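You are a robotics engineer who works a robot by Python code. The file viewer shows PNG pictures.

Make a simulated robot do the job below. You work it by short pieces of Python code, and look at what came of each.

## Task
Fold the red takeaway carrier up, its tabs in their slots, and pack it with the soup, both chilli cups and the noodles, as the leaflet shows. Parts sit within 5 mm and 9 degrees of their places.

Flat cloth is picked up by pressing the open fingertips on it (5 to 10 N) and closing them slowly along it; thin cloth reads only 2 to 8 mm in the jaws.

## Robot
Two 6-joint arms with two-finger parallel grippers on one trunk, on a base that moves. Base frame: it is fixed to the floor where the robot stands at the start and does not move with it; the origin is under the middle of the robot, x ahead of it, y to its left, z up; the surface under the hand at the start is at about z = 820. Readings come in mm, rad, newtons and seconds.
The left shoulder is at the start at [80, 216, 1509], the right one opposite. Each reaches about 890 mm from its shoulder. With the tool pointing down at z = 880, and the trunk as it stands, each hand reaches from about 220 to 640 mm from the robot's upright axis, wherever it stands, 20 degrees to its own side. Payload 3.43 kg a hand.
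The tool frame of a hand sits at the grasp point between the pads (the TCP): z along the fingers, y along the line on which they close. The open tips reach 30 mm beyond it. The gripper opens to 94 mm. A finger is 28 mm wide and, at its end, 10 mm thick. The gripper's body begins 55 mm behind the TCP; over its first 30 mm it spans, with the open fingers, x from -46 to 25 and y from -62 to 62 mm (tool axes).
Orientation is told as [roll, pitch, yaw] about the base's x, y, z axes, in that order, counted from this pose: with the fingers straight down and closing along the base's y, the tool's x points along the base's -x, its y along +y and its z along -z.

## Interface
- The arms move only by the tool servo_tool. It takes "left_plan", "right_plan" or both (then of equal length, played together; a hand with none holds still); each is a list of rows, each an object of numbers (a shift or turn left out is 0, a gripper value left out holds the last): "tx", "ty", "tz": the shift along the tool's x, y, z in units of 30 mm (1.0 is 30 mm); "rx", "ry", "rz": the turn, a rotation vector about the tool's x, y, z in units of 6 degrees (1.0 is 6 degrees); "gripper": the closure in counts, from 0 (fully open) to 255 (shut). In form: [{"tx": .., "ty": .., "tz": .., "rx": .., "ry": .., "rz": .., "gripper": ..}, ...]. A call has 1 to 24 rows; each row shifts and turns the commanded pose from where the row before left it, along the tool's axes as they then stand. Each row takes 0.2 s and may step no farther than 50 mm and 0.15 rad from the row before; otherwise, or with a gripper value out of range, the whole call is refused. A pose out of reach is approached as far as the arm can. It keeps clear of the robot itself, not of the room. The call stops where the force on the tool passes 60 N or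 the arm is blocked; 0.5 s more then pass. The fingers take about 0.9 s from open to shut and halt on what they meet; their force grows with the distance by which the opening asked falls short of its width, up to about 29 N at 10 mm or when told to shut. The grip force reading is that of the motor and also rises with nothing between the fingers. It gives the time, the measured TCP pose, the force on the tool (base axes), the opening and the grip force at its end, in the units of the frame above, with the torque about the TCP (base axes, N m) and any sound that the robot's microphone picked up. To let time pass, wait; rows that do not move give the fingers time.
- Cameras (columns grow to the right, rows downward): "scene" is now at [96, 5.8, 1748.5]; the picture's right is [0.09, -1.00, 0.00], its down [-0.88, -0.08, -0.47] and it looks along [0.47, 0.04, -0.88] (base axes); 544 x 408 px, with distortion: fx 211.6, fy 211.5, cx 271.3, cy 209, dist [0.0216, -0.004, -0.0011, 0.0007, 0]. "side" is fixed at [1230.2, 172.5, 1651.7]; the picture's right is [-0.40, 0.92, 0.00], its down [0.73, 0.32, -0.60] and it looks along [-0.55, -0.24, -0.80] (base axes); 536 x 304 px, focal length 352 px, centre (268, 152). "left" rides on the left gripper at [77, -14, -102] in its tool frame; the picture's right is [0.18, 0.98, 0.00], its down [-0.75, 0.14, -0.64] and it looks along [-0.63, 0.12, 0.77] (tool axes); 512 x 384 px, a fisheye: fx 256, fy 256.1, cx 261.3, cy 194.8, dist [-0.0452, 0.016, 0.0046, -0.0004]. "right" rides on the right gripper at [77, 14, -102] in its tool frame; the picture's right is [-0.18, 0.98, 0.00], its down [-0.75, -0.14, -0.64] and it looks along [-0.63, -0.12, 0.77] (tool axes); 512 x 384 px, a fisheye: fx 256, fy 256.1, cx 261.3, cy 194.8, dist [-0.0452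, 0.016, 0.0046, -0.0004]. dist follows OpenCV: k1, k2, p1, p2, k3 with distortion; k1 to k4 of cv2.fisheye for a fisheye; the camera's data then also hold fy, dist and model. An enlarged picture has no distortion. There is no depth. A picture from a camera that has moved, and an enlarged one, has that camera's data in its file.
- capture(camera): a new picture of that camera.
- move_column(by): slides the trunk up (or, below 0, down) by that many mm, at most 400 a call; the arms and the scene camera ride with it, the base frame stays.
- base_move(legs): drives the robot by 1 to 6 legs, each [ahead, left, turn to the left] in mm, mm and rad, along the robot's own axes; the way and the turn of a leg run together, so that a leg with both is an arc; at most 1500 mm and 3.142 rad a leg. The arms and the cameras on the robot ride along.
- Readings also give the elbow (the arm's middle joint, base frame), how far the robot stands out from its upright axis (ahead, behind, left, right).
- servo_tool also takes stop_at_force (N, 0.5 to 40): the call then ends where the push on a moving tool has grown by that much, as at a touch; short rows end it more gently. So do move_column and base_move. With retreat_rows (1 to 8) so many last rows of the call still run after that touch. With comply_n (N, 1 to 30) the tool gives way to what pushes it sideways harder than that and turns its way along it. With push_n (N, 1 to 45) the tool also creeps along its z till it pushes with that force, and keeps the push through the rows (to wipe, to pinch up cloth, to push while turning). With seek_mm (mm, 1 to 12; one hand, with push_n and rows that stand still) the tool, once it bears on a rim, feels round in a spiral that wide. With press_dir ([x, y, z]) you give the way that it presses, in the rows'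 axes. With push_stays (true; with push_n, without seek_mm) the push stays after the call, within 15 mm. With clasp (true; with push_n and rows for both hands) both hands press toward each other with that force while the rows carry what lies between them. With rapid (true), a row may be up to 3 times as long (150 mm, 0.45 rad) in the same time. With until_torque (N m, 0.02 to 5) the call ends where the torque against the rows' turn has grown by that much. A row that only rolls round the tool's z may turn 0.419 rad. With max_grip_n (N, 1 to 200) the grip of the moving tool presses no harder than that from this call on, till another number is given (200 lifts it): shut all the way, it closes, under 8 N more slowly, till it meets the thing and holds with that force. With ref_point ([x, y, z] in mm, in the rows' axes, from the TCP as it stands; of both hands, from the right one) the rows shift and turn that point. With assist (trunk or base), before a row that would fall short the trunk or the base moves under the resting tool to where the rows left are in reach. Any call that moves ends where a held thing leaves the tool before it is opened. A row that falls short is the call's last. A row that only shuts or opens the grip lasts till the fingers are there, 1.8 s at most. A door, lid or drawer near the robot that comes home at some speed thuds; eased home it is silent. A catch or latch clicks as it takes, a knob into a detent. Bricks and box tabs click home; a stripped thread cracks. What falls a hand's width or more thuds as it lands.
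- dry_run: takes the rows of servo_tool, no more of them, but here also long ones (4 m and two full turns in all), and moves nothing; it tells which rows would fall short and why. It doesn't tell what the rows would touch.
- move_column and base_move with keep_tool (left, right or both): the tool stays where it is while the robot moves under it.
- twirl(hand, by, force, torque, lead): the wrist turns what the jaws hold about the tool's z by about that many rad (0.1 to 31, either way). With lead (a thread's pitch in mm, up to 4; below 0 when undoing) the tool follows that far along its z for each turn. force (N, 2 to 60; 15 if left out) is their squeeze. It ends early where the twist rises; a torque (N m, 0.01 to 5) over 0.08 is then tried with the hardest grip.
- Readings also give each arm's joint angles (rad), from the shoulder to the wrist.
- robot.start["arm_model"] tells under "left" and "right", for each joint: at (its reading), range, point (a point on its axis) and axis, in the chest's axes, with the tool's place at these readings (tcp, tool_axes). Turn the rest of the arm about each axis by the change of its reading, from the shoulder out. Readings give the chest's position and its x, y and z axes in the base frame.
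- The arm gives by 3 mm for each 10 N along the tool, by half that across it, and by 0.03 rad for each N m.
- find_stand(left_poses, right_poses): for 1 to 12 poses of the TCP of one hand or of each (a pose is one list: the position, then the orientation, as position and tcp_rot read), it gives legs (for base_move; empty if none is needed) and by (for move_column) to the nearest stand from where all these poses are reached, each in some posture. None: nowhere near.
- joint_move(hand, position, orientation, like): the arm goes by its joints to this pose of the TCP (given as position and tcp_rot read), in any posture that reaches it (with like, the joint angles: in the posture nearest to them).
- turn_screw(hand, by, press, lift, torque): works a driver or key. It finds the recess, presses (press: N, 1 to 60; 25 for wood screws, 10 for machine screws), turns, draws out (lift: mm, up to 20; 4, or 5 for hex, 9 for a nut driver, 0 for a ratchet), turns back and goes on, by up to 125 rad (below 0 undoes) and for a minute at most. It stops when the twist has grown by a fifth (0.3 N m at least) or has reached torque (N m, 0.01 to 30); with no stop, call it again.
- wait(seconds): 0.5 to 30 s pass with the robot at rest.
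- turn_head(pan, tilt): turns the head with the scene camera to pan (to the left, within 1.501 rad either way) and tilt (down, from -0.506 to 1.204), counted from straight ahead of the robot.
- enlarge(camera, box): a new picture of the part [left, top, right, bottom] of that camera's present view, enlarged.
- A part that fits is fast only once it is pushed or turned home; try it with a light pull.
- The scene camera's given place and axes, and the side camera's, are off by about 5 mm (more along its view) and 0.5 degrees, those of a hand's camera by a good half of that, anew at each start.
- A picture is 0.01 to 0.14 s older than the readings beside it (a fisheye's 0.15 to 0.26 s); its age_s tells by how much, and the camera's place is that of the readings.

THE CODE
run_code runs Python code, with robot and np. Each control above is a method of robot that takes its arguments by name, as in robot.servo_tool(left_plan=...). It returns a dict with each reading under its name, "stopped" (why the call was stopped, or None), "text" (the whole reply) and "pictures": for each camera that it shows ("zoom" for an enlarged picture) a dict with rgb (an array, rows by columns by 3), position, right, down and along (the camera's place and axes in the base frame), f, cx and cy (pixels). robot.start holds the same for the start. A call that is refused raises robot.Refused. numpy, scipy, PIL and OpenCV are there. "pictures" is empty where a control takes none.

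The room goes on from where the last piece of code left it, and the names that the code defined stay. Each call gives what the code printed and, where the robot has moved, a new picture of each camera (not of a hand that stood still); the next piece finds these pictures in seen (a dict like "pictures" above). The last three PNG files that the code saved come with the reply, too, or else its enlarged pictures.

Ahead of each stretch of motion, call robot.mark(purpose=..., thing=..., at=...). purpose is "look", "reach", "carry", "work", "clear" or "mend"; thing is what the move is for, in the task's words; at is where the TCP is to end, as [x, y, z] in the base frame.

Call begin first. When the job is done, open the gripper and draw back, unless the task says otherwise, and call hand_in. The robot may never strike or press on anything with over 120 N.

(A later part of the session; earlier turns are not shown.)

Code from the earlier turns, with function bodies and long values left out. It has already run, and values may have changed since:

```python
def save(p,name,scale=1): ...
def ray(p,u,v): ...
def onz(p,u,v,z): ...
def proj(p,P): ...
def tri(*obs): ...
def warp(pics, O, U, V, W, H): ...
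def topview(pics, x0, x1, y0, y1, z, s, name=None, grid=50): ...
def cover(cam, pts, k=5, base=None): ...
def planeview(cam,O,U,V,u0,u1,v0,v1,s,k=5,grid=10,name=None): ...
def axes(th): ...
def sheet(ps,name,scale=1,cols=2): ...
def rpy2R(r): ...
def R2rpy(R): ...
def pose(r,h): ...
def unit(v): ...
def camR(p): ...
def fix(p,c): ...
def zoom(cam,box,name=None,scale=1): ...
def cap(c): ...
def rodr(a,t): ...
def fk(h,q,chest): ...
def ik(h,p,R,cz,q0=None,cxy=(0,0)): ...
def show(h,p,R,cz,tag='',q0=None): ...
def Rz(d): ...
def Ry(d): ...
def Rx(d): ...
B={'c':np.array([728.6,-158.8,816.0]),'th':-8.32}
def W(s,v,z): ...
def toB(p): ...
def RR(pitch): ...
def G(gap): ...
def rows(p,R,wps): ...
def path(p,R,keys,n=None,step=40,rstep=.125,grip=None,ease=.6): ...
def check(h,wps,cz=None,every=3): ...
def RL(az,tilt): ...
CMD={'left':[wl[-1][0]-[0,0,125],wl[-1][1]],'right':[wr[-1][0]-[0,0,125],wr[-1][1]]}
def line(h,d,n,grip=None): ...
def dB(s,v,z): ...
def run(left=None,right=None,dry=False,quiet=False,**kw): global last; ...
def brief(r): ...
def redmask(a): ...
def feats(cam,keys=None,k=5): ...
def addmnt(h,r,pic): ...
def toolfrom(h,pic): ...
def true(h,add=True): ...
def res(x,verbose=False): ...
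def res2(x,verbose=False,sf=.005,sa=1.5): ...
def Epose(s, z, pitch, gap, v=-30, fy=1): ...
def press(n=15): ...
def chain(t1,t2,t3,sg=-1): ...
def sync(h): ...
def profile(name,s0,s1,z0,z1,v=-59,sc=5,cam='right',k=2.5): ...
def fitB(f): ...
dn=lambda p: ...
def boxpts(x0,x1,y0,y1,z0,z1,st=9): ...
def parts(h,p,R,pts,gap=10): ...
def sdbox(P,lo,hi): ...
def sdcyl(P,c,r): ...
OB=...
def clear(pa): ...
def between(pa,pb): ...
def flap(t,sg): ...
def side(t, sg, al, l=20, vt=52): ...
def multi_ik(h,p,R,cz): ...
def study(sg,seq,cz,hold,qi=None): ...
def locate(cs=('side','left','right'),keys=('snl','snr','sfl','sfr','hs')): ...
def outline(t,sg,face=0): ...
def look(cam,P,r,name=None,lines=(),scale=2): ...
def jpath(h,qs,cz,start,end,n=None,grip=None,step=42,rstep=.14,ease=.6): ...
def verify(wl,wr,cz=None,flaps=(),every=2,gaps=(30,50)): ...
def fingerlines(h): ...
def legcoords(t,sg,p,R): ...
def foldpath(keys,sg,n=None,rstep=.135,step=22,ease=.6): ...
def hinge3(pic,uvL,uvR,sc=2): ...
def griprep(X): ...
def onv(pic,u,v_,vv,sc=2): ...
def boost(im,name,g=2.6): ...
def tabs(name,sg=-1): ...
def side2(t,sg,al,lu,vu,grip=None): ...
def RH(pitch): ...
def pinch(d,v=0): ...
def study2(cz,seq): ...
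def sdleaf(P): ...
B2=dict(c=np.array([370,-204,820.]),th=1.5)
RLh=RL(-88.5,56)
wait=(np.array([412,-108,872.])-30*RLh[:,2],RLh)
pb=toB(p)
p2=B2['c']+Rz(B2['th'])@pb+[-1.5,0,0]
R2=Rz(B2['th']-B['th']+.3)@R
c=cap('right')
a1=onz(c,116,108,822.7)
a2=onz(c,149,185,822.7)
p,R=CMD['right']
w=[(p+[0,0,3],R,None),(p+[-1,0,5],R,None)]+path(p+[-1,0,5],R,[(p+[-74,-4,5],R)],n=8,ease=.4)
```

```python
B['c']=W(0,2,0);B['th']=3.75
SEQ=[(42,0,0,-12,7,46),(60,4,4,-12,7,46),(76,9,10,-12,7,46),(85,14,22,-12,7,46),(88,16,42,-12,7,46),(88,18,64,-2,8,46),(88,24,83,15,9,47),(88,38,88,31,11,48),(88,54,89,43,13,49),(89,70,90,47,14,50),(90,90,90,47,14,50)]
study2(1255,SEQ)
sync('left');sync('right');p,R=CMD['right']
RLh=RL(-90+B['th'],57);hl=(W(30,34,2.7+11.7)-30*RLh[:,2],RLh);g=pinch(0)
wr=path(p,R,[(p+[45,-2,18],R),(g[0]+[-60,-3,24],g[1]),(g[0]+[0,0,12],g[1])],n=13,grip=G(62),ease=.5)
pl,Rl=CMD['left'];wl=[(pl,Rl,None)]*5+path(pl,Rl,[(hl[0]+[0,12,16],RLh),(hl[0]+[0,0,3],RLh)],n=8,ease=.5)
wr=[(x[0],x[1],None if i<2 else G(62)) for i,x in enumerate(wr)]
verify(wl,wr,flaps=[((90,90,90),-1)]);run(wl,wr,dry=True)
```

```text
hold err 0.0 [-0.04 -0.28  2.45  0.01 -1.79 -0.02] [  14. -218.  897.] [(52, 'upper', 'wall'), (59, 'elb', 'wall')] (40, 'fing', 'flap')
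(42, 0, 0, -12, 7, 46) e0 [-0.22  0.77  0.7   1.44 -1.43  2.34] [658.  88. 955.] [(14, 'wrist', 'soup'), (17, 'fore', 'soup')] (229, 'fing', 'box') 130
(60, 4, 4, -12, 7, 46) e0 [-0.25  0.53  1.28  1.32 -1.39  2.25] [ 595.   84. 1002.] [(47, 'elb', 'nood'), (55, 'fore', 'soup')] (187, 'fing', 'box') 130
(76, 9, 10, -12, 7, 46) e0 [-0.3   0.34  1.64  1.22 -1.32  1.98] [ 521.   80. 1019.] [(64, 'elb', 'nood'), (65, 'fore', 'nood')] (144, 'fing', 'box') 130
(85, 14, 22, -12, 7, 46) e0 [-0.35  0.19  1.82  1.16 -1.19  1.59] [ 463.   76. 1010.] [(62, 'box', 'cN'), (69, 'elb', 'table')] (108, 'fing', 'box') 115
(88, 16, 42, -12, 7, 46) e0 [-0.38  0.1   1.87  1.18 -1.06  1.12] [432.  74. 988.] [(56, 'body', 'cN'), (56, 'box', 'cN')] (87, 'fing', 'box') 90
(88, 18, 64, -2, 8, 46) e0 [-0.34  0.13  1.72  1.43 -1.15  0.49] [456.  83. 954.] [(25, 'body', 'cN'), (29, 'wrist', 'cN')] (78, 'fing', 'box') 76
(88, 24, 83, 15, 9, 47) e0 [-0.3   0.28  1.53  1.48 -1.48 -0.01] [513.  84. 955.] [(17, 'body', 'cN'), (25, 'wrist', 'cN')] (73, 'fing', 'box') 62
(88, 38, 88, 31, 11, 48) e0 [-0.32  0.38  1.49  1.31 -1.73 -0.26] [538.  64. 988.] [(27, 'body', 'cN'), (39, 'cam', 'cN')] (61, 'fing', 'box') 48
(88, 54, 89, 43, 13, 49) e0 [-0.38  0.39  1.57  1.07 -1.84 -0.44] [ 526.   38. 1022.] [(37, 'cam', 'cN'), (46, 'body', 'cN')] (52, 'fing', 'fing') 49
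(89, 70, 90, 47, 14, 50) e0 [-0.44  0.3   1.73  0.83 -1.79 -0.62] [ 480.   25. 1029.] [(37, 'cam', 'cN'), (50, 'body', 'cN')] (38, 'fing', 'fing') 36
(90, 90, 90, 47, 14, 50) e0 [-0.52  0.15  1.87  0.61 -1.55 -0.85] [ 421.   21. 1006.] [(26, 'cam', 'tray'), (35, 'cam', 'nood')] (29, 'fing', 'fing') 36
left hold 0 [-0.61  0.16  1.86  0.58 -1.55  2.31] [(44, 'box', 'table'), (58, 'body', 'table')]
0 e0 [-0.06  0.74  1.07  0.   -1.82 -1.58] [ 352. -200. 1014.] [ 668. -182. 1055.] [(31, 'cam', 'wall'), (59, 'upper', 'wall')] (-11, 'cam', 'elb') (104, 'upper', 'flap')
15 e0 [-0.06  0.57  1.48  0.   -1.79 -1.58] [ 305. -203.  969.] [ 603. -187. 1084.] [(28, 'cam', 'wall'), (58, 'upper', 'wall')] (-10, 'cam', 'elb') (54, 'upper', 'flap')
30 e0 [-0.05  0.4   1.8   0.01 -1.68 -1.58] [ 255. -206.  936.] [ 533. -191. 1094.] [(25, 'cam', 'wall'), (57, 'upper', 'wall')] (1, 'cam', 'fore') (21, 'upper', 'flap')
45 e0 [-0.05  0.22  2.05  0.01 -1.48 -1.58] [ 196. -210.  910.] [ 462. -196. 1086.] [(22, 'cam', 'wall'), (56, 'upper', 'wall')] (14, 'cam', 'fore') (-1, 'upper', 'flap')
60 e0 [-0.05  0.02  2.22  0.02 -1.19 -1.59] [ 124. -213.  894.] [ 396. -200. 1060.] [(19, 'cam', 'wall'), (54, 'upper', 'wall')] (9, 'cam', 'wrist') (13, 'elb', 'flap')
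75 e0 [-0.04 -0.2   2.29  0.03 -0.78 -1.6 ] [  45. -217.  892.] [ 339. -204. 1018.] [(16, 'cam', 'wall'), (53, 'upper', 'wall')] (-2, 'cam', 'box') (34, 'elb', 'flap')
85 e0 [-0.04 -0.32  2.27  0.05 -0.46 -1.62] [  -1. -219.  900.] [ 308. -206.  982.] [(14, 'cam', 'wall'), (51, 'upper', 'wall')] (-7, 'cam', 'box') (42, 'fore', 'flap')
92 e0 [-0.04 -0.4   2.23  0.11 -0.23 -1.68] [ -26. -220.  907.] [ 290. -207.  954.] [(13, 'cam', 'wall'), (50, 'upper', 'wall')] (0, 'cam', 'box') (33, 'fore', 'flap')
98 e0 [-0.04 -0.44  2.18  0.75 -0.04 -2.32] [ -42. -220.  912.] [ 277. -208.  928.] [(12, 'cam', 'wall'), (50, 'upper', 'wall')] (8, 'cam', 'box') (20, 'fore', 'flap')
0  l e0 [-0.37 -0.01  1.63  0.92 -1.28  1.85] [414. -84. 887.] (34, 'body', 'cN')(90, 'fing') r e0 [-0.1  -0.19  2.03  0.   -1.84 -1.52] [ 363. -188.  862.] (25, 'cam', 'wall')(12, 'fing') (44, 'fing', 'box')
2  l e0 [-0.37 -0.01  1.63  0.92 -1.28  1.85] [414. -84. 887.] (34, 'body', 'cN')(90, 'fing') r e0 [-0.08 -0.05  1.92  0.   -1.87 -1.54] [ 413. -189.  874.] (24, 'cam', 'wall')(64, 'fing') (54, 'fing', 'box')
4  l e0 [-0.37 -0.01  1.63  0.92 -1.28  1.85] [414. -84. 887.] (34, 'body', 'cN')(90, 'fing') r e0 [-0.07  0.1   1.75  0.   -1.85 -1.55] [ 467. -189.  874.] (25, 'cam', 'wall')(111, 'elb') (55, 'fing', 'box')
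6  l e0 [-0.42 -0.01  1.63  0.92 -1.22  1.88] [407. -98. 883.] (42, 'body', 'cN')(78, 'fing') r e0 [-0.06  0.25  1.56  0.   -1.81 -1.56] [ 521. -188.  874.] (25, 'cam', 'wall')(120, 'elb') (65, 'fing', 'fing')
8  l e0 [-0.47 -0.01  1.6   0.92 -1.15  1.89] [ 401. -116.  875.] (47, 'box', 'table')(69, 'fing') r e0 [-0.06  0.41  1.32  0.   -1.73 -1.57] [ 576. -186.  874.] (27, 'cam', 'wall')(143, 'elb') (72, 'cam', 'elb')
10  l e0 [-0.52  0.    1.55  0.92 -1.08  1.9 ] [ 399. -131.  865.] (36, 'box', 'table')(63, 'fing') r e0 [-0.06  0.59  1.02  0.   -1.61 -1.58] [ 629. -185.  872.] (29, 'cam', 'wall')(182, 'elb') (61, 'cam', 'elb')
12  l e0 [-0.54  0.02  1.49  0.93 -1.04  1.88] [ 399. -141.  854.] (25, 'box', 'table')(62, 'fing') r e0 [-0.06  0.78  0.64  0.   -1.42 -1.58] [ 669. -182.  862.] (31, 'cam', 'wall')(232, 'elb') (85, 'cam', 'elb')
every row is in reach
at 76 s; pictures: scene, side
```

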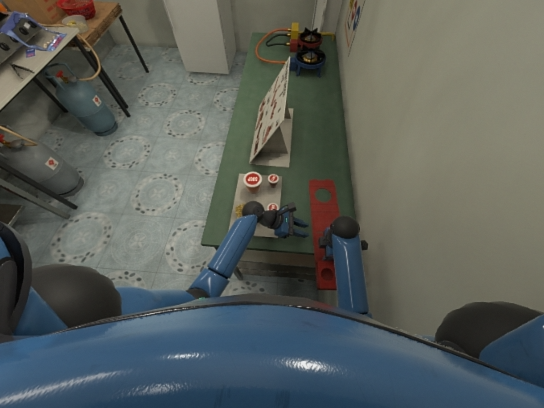

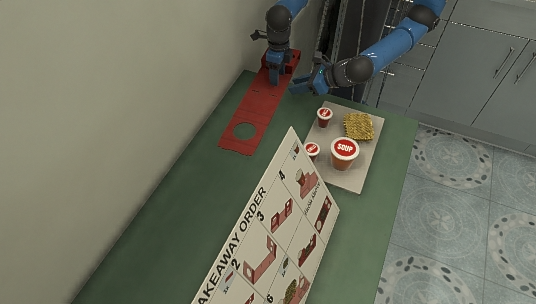

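```python
wr=path(p,R,[(p+[45,-2,18],R),(g[0]+[-60,-3,24],g[1]),(g[0]+[0,0,15],g[1])],n=13,ease=.5)
wr=[(x[0],x[1],None if i<2 else G(62)) for i,x in enumerate(wr)]
wl=[(pl,Rl,None)]*5+path(pl,Rl,[(hl[0]+[0,14,22],RLh),(hl[0]+[0,0,11],RLh)],n=8,ease=.5)
robot.mark(purpose='reach',thing='red takeaway carrier',at=g[0].round().tolist())
run(wl,wr)
last=robot.move_column(by=-105,keep_tool='both');brief(last)
locate(keys=('sfl','sfr','hs'))
print(toB(true('right')[0]),toB(true('left')[0]))
planeview('right',W(0,0,2.7),dB(1,0,0),dB(0,1,0),140,350,-70,70,6,k=3,name='a.png')
```

```text
left meas-cmd [-1.7  0.6  1.5] [ 0.1  0.2 -0.1]
right meas-cmd [ 0.  -0.7 -2.3] [-0.4  0.1  0.1]
t 79.8 stopped: None chest z 1382.7 []
  left [ 397.1 -140.2  863.2] B [28.3 59.9 43.2] rot [ 0.4 56.8 94. ] F [-0.2, 1.0, -0.1] T [0.01, 0.0, 0.02] gap 29.8 0.0 elb [ 114.  193. 1021.]
  right [ 668.6 -183.1  862.7] B [296.5  -0.7  42.7] rot [ 0.2  0.4 93.9] F [-0.7, -0.5, -0.5] T [0.03, 0.02, -0.02] gap 62.3 0.0 elb [ 362. -199. 1156.]
t 82.1 stopped: None chest z 1277.5 []
  left [ 396.7 -139.9  863.4] B [28.  60.2 43.4] rot [ 0.5 56.8 94. ] F [0.2, -0.3, 0.6] T [-0.04, 0.01, -0.02] gap 29.8 0.1 elb [117. 195. 916.]
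  right [ 668.7 -183.3  863.2] B [296.5  -0.9  43.2] rot [ 0.2  0.4 93.9] F [-0.5, -0.4, -0.8] T [0.02, -0.03, 0.0] gap 62.3 0.0 elb [ 350. -199. 1036.]
side {'sfl': [61.1, 28.9], 'sfr': [61.2, -32.1]} (array([-0.493, -1.784]), np.float64(0.1545277714808974))
left {'sfr': [60.4, -30.6]} None
right {} None
[297.15   -1.219  43.46 ] [27.195 60.165 43.551]
at 82 s; pictures: scene, right, left, side, a.png
```

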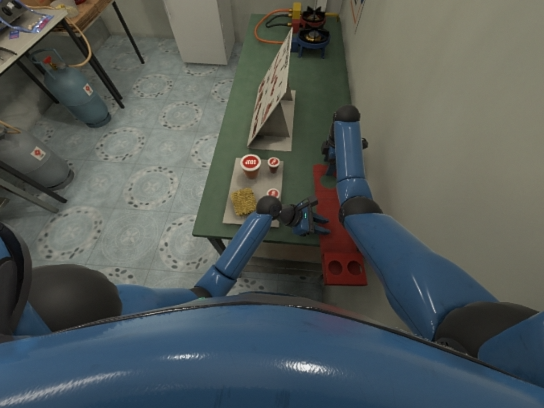

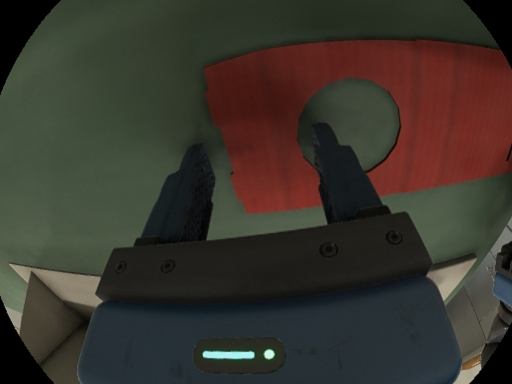

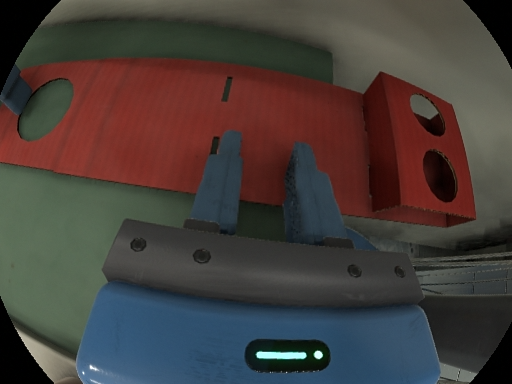

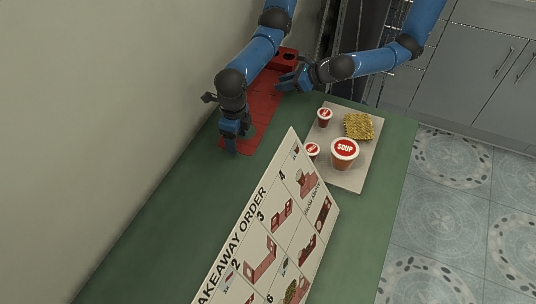

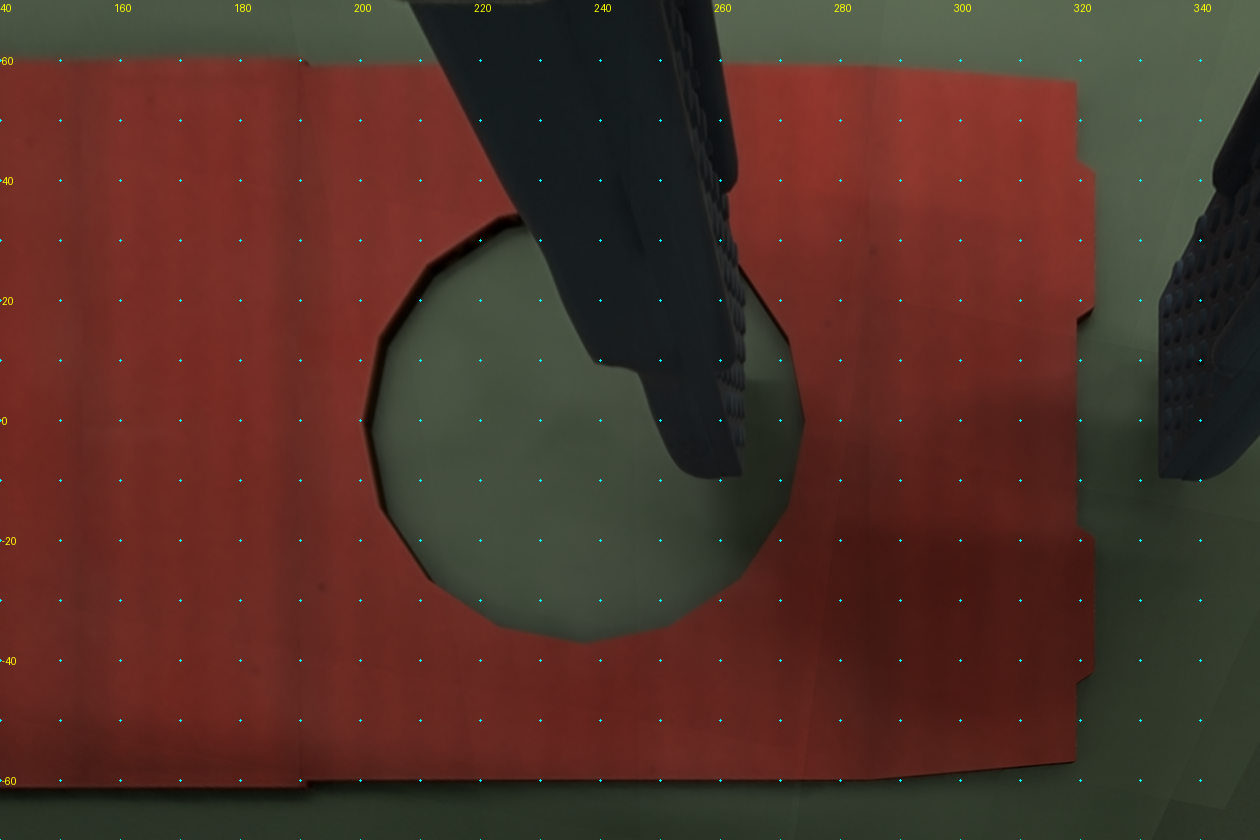

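```python
CMD['left']=list(true('left',False));CMD['right']=list(true('right',False))
g=(W(295.25,-.3,32.5),RR(0))
run(path(*CMD['left'],[(hl[0]+[0,0,2.5],RLh)],n=3),path(*CMD['right'],[g],n=3))
robot.mark(purpose='work',thing='red takeaway carrier',at=hl[0].round().tolist())
run(left=line('left',[0,0,0],4),push_n=12,press_dir=(RLh.T@[0,0,-1.]).tolist(),push_stays=True)
robot.mark(purpose='reach',thing='red takeaway carrier',at=g[0].round().tolist())
run(right=line('right',[0,0,0],4),push_n=3)
print(toB(true('right')[0]))
planeview('right',W(0,0,2.7),dB(1,0,0),dB(0,1,0),140,350,-70,70,6,k=3,name='a.png')
```

```text
left meas-cmd [ 1.1  0.5 -0.6] [-0.1 -0.1  0.1]
right meas-cmd [ 0.   1.2 -1.1] [0.1 0.3 0. ]
t 83.0 stopped: None chest z 1277.5 []
  left [ 399.9 -140.3  852.6] B [31.1 59.6 32.6] rot [-0.2 57.1 93.6] F [0.2, 0.0, 0.4] T [0.01, 0.01, -0.01] gap 29.8 0.2 elb [117. 193. 916.]
  right [ 667.4 -181.6  851.4] B [295.4   0.9  31.4] rot [ 0.3 -0.1 93.8] F [0.7, -0.1, 0.2] T [0.0, 0.03, 0.0] gap 62.3 0.0 elb [ 350. -201. 1036.]
left meas-cmd [ 1.5 -0.8 -2.9] [-0.8 -0.4  0.1]
t 84.0 stopped: None chest z 1278.4 []
  left [ 400.3 -141.6  850.3] B [31.4 58.3 30.3] rot [-0.6 57.9 93.4] F [-0.2, 0.5, 12.8] T [-0.22, 0.06, 0.0] gap 29.8 0.1 elb [117. 193. 916.]
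  right [ 666.7 -180.6  851.7] B [294.7   1.9  31.7] rot [ 0.2 -0.1 93.8] F [0.2, 0.4, -0.9] T [0.03, 0.01, -0.02] gap 62.3 0.1 elb [ 348. -202. 1035.]
right meas-cmd [-0.3  2.4 -2. ] [ 0.1 -0.2  0. ]
t 85.0 stopped: None chest z 1277.9 []
  left [ 400.  -141.3  850.3] B [31.2 58.6 30.3] rot [-0.6 57.9 93.4] F [0.1, 0.3, 12.7] T [-0.18, 0.01, 0.03] gap 29.8 0.1 elb [117. 193. 916.]
  right [ 667.1 -180.4  850.5] B [295.1   2.1  30.5] rot [-0.2 -0.1 93.8] F [-0.3, 1.0, 3.0] T [0.06, 0.11, -0.02] gap 62.3 0.0 elb [ 350. -200. 1032.]
[294.108   0.441  30.476]
at 85 s; pictures: scene, right, left, side, a.png
```

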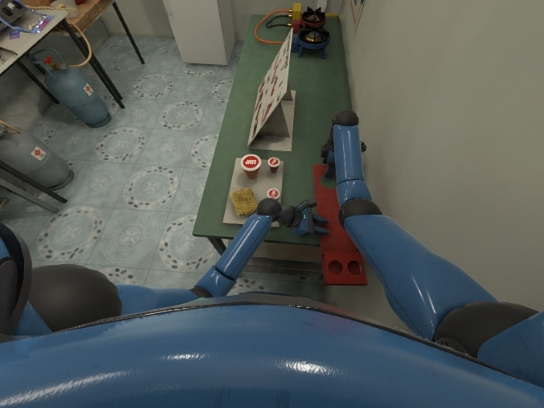

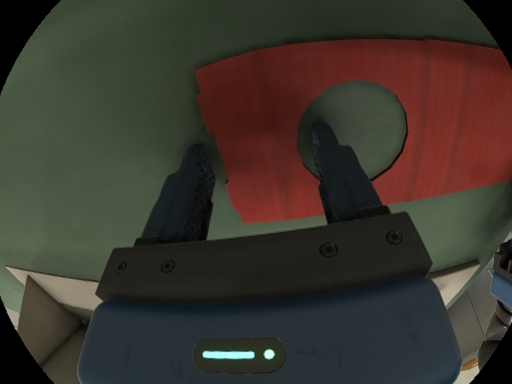

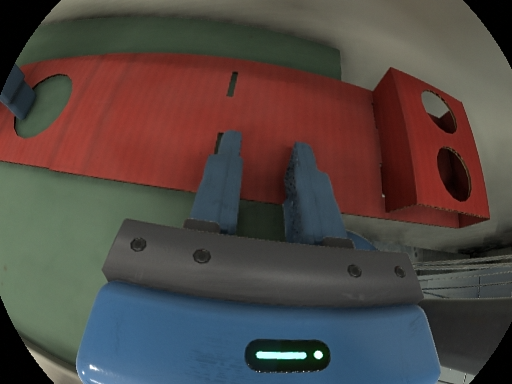

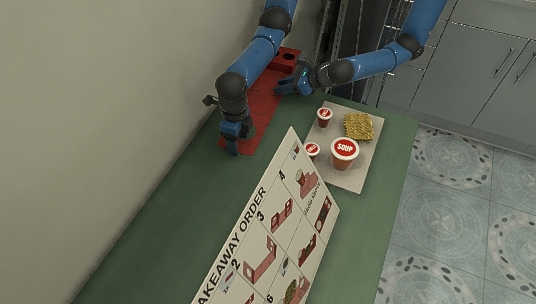

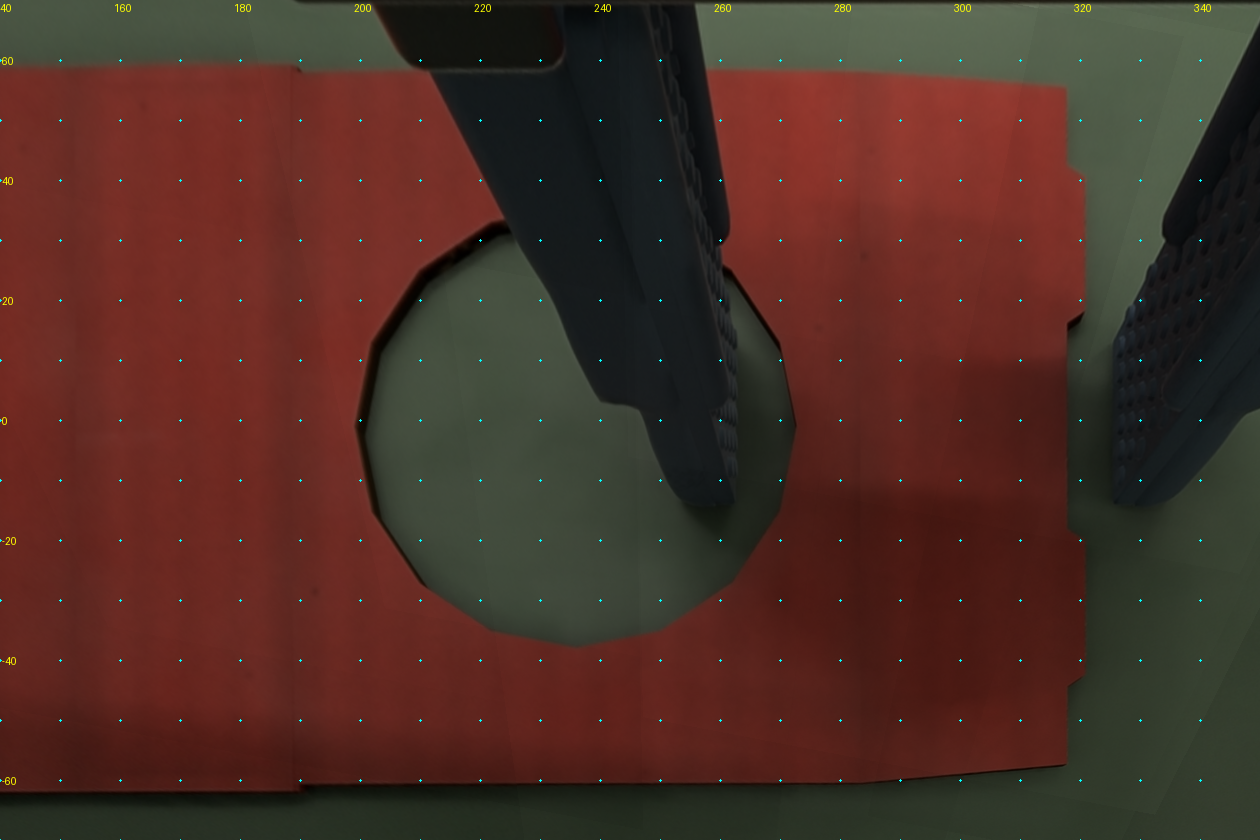

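```python
sync('right')
w=line('right',dB(0,-.8,.5),1,grip=G(56))
run(right=w+[(w[0][0],w[0][1],255.)],max_grip_n=7)
assert 44<last['right_finger_gap']<50
p,R=CMD['right'];pb=toB(p);piv=W(pb[0]-141.6,0,1.35+.5);wr=[]
for d in[.8,2.5,5.5,10,16,23,30,37,44,51,58,65,72,78,84,88.5,91.5,93]:
    Q=rodr(dB(0,-1,0),np.radians(d));wr.append((piv+Q@(p+[0,0,.8]-piv),Q@R,None))
verify(None,wr,flaps=[((90,90,90),-1)],every=3)
run(right=wr,dry=True)
look('right',W(295,0,2),45,'a.png')
```

```text
right meas-cmd [-0.8  1.7 -1.5] [0.1 0.  0.2]
t 86.6 stopped: None chest z 1277.9 []
  left [ 400.  -141.6  850.3] B [31.1 58.3 30.3] rot [-0.6 57.9 93.4] F [-0.2, 0.6, 12.1] T [-0.23, 0.05, -0.02] gap 29.8 0.1 elb [117. 193. 916.]
  right [ 665.4 -181.2  849.5] B [293.4   1.4  29.5] rot [ 0.  -0.1 93.9] F [-1.5, -0.1, 2.0] T [0.01, 0.09, 0.11] gap 47.0 7.4 elb [ 350. -200. 1032.]
0  r e0 [-0.06  0.72  1.06  0.   -1.77 -1.58] [ 666. -183.  854.] (30, 'cam', 'wall')(117, 'upper') (38, 'cam', 'elb')
3  r e0 [-0.06  0.6   1.34  0.   -1.76 -1.58] [ 659. -183.  876.] (28, 'cam', 'wall')(84, 'upper') (34, 'cam', 'elb')
6  r e0 [-0.05  0.37  1.78  0.01 -1.63 -1.58] [ 632. -185.  919.] (24, 'cam', 'wall')(38, 'upper') (48, 'cam', 'fore')
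9  r e0 [-0.05  0.1   2.1   0.01 -1.31 -1.58] [ 591. -188.  951.] (20, 'cam', 'wall')(28, 'elb') (65, 'cam', 'fore')
12  r e0 [-0.04 -0.19  2.24  0.03 -0.79 -1.6 ] [ 540. -191.  966.] (16, 'cam', 'wall')(45, 'elb') (40, 'cam', 'box')
15  r e0 [-0.04 -0.39  2.2   0.1  -0.27 -1.67] [ 499. -194.  964.] (13, 'cam', 'wall')(49, 'fore') (36, 'cam', 'box')
17  r e0 [-0.04 -0.42  2.17  0.23 -0.12 -1.8 ] [ 488. -195.  962.] (12, 'cam', 'wall')(40, 'fore') (37, 'cam', 'box')
every row is in reach
at 87 s; pictures: scene, right, side, a.png
```

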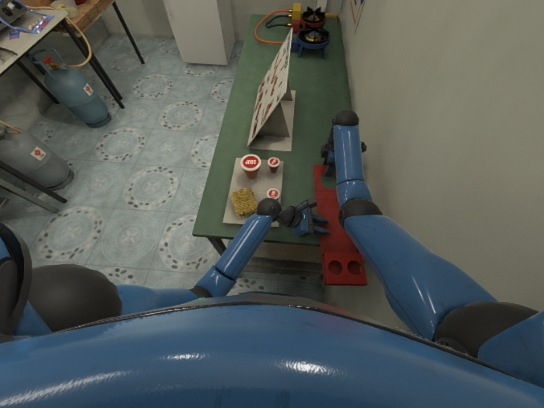

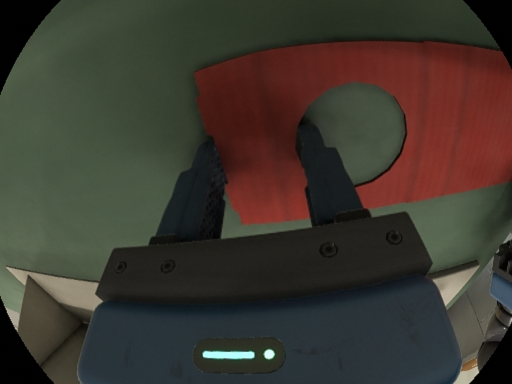

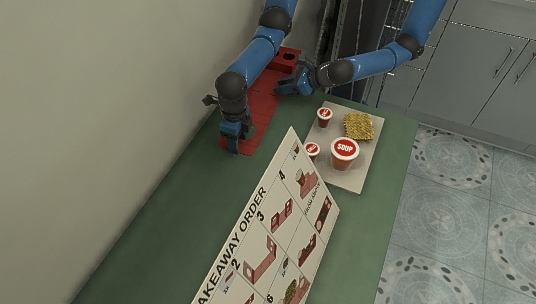

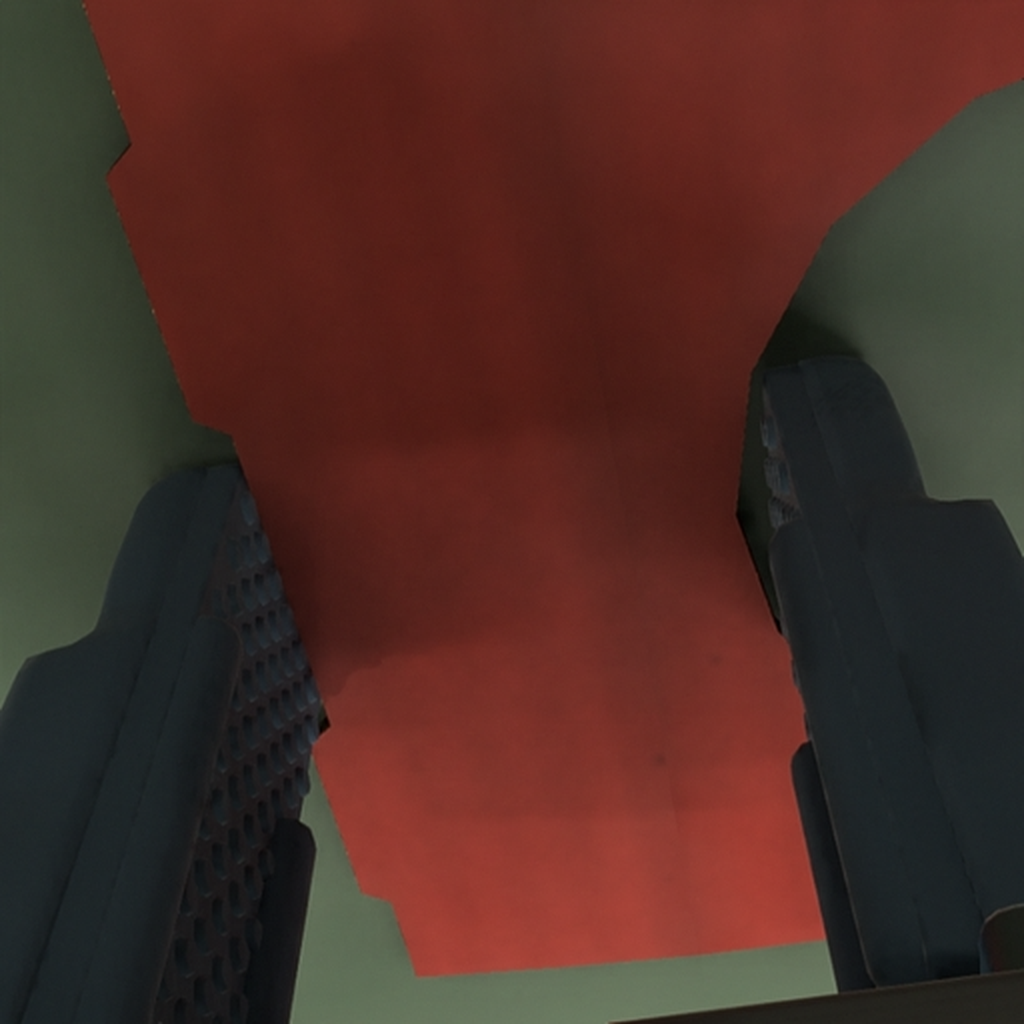

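```python
robot.mark(purpose='work',thing='red takeaway carrier',at=wr[-1][0].round().tolist())
run(right=wr+[wr[-1]]*2)
print(last['right_joint angles'])
look('side',W(140,0,70),130,'a.png')
profile('b.png',80,340,-10,190,sc=4)
```

```text
right meas-cmd [ 1.   0.7 -2.7] [-0.2 -0.1  0. ]
t 90.7 stopped: None chest z 1278.8 []
  left [ 400.1 -141.1  850.3] B [31.3 58.8 30.3] rot [-0.6 57.9 93.4] F [-0.3, -0.1, 12.2] T [-0.21, 0.05, 0.02] gap 29.8 0.1 elb [117. 193. 916.]
  right [ 488.7 -193.9  959. ] B [116.2   0.3 139. ] rot [-93.1   0.2  93.8] F [2.1, -0.9, -1.6] T [-0.02, -0.09, -0.02] gap 46.6 5.8 elb [ -32. -221.  932.]
[-0.038, -0.421, 0.0, 2.157, 0.237, -0.115, -1.806]
at 91 s; pictures: scene, right, side, a.png, b.png
```

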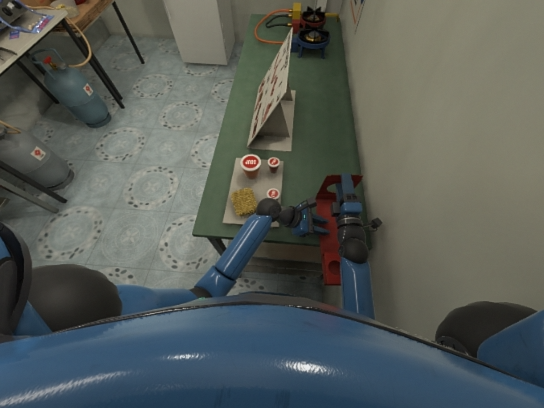

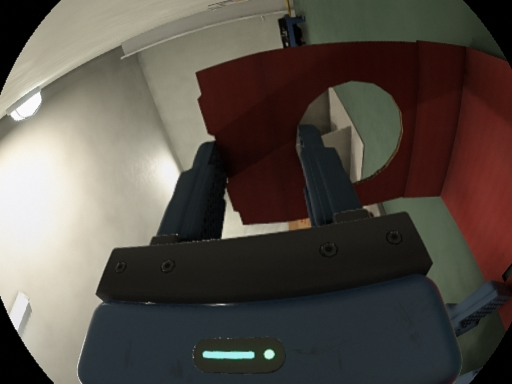

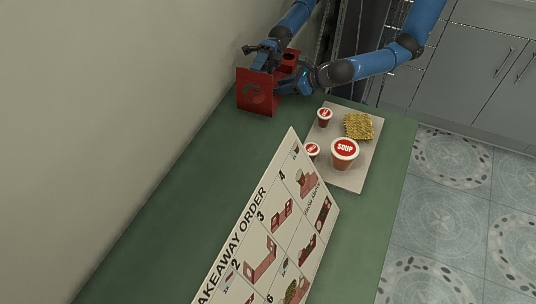

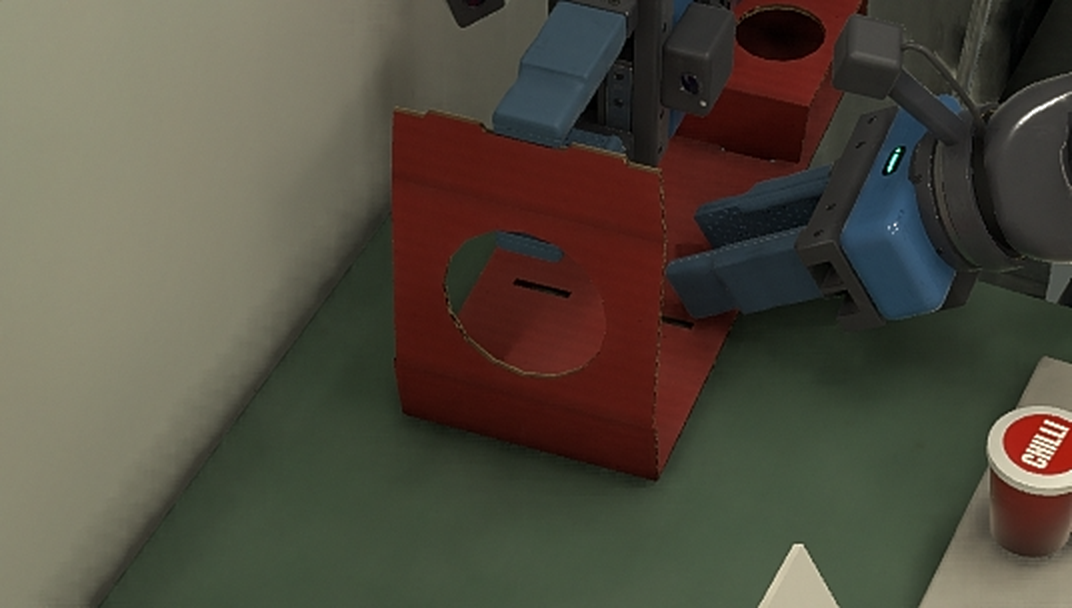

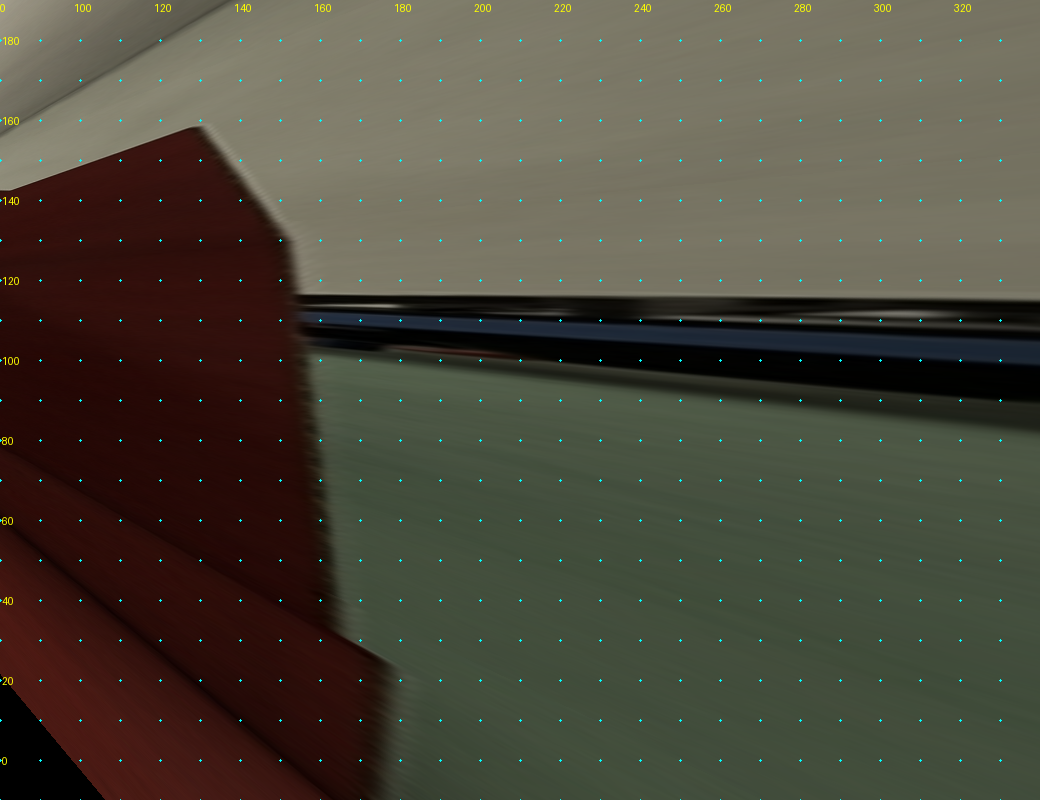

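```python
p0_,R0_=p+[0,0,.8],R;wr=[]
for d,t in[(95.5,93),(98,93),(98.5,93),(95,92),(89,87.5),(82,81),(75,74.5),(69,69),(65,65)]:
    Q=rodr(dB(0,-1,0),np.radians(d));Rt=rodr(dB(0,-1,0),np.radians(t))@R0_
    tip=piv+Q@(p0_+29*R0_[:,2]-piv);wr.append((tip-29*Rt[:,2],Rt,None))
verify(None,wr,flaps=[((90,90,90),-1)],every=2)
run(right=wr)
robot.mark(purpose='clear',thing='red takeaway carrier',at=wr[-1][0].round().tolist())
run(right=[(wr[-1][0],wr[-1][1],G(58))])
locate(('side','left'),keys=('sfl','sfr'))
look('side',W(200,0,70),130,'a.png',outline((45,0,0),1))
look('scene',W(200,0,70),130,'b.png',outline((45,0,0),1))
```

```text
0  r e0 [-0.04 -0.44  2.17  0.26 -0.11 -1.83] [ 482. -195.  961.] (12, 'cam', 'wall')(41, 'fore') (37, 'cam', 'box')
2  r e0 [-0.04 -0.46  2.19  0.3  -0.1  -1.86] [ 474. -196.  960.] (11, 'cam', 'wall')(42, 'fore') (37, 'cam', 'box')
4  r e0 [-0.04 -0.39  2.21  0.09 -0.3  -1.66] [ 498. -194.  965.] (13, 'cam', 'wall')(53, 'fore') (37, 'cam', 'box')
6  r e0 [-0.04 -0.23  2.25  0.03 -0.72 -1.6 ] [ 533. -192.  967.] (15, 'cam', 'wall')(54, 'elb') (38, 'cam', 'box')
8  r e0 [-0.05 -0.09  2.22  0.02 -0.99 -1.59] [ 558. -190.  963.] (17, 'cam', 'wall')(33, 'elb') (49, 'cam', 'box')
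right meas-cmd [-65.1  -3.4   4. ] [  1.7 -25.2  -0.2]
t 92.5 stopped: stopped in row 5 (right hand): the held thing left the tool; the commanded pose is now the measured one chest z 1277.8 []
  left [ 399.4 -140.2  851.3] B [30.6 59.7 31.3] rot [-0.6 57.9 93.4] F [0.7, 0.6, 11.7] T [-0.21, 0.05, -0.01] gap 29.7 0.0 elb [117. 193. 916.]
  right [ 492.5 -193.5  966.8] B [120.1   0.5 146.8] rot [-90.2  -0.1  93.6] F [0.3, -2.2, 5.9] T [0.02, -0.16, -0.05] gap 36.3 2.6 elb [ -29. -221.  933.]
Traceback (most recent call last):
  File "code62", line 9, in <module>
    run(right=[(wr[-1][0],wr[-1][1],G(58))])
    ~~~^^^^^^^^^^^^^^^^^^^^^^^^^^^^^^^^^^^^^
  File "code15", line 9, in run
    last=robot.servo_tool(**{k:v[i:i+24] for k,v in pl.items()},**kw)
Refused: row 1 steps farther than a row can; nothing moved
at 93 s; pictures: scene, right, side
```

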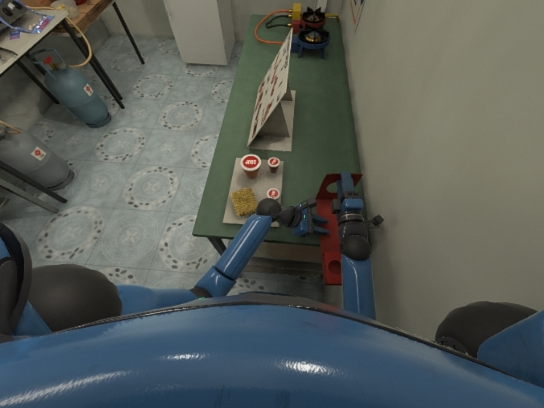

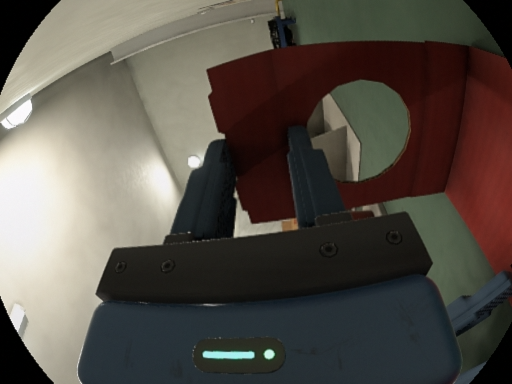

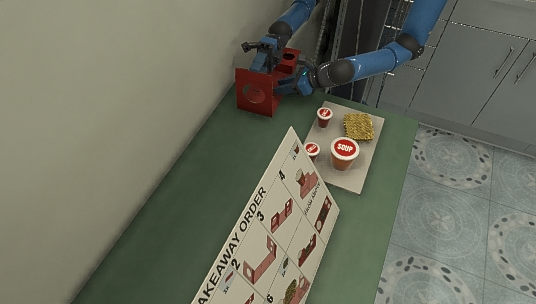

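```python
CMD['right']=list(true('right'));p,R=CMD['right'];wr=[]
for d,g_ in[(2,None),(7,None),(13,None),(19,None),(23,None),(25,G(56))]:
    Q=rodr(dB(0,1,0),np.radians(d));wr.append((piv+Q@(p+[0,0,.6]-piv),Q@R,g_))
robot.mark(purpose='clear',thing='red takeaway carrier',at=wr[-1][0].round().tolist())
run(right=wr)
locate(('side','left'),keys=('sfl','sfr'))
```

```text
right meas-cmd [ 3.3 -1.  -4.5] [-0.3  1.  -0.1]
t 97.3 stopped: None chest z 1277.8 []
  left [ 399.6 -140.1  851.3] B [30.8 59.8 31.3] rot [-0.6 57.9 93.4] F [-0.4, -0.6, 11.7] T [-0.23, 0.08, 0.0] gap 29.8 0.0 elb [117. 193. 916.]
  right [ 558.7 -190.3  964.9] B [186.3  -0.7 144.9] rot [-64.9   0.2  93.4] F [1.2, 0.0, 0.1] T [0.01, 0.0, -0.02] gap 55.6 0.1 elb [  85. -219.  912.]
side {} None
left {'sfr': [61.6, -27.6]} None
at 97 s; pictures: scene, right, side, 1073_zoom.png, 1075_zoom.png, 1076_zoom.png
```

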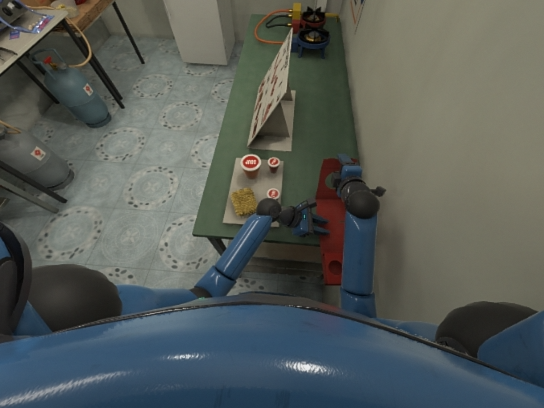

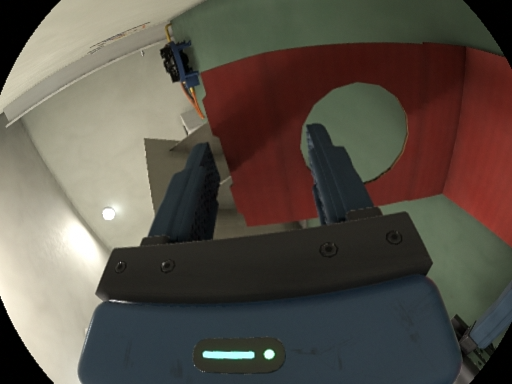

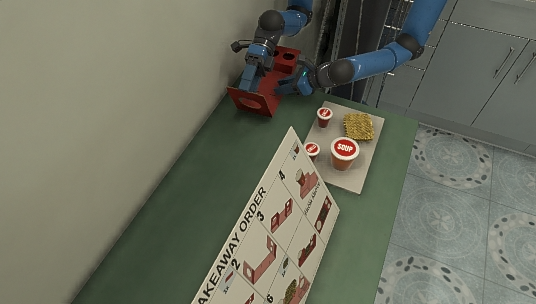

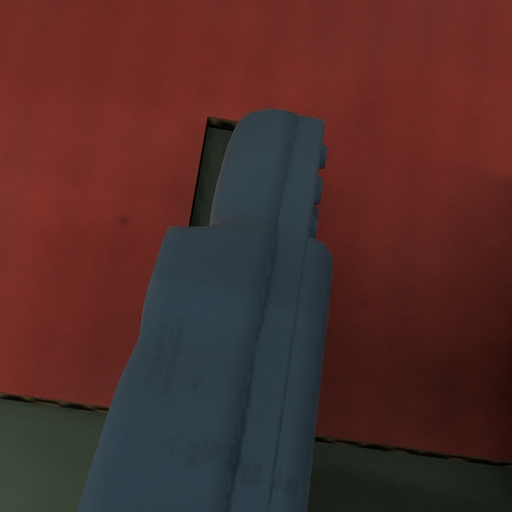

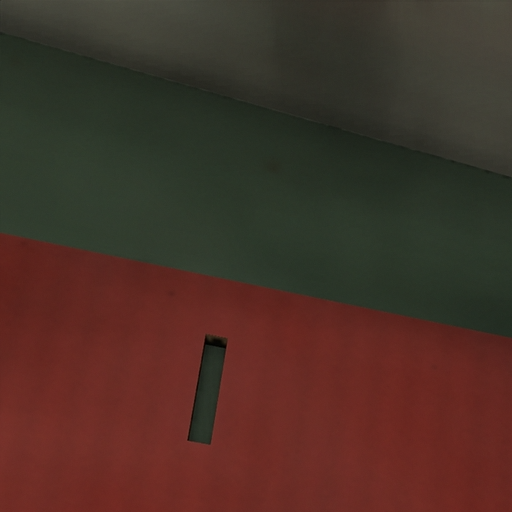

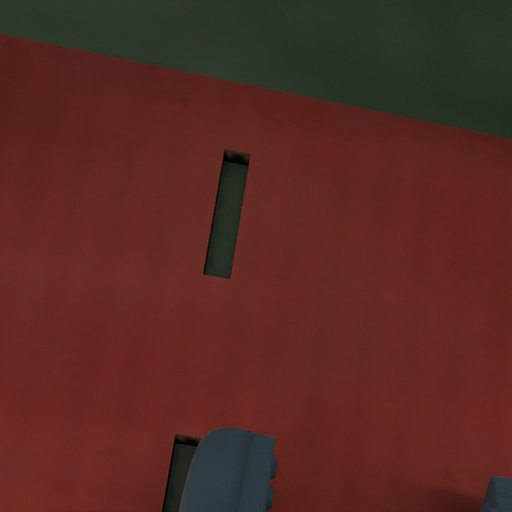

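```python
a=look('side',W(215,0,70),110,'a.png',outline((45,0,0),1))
b_=look('right',W(215,0,70),110,'b.png',outline((45,0,0),1))
c_=look('left',W(215,0,70),110,'c.png',outline((45,0,0),1))
```

```text
at 97 s; pictures: a.png, b.png, c.png
```

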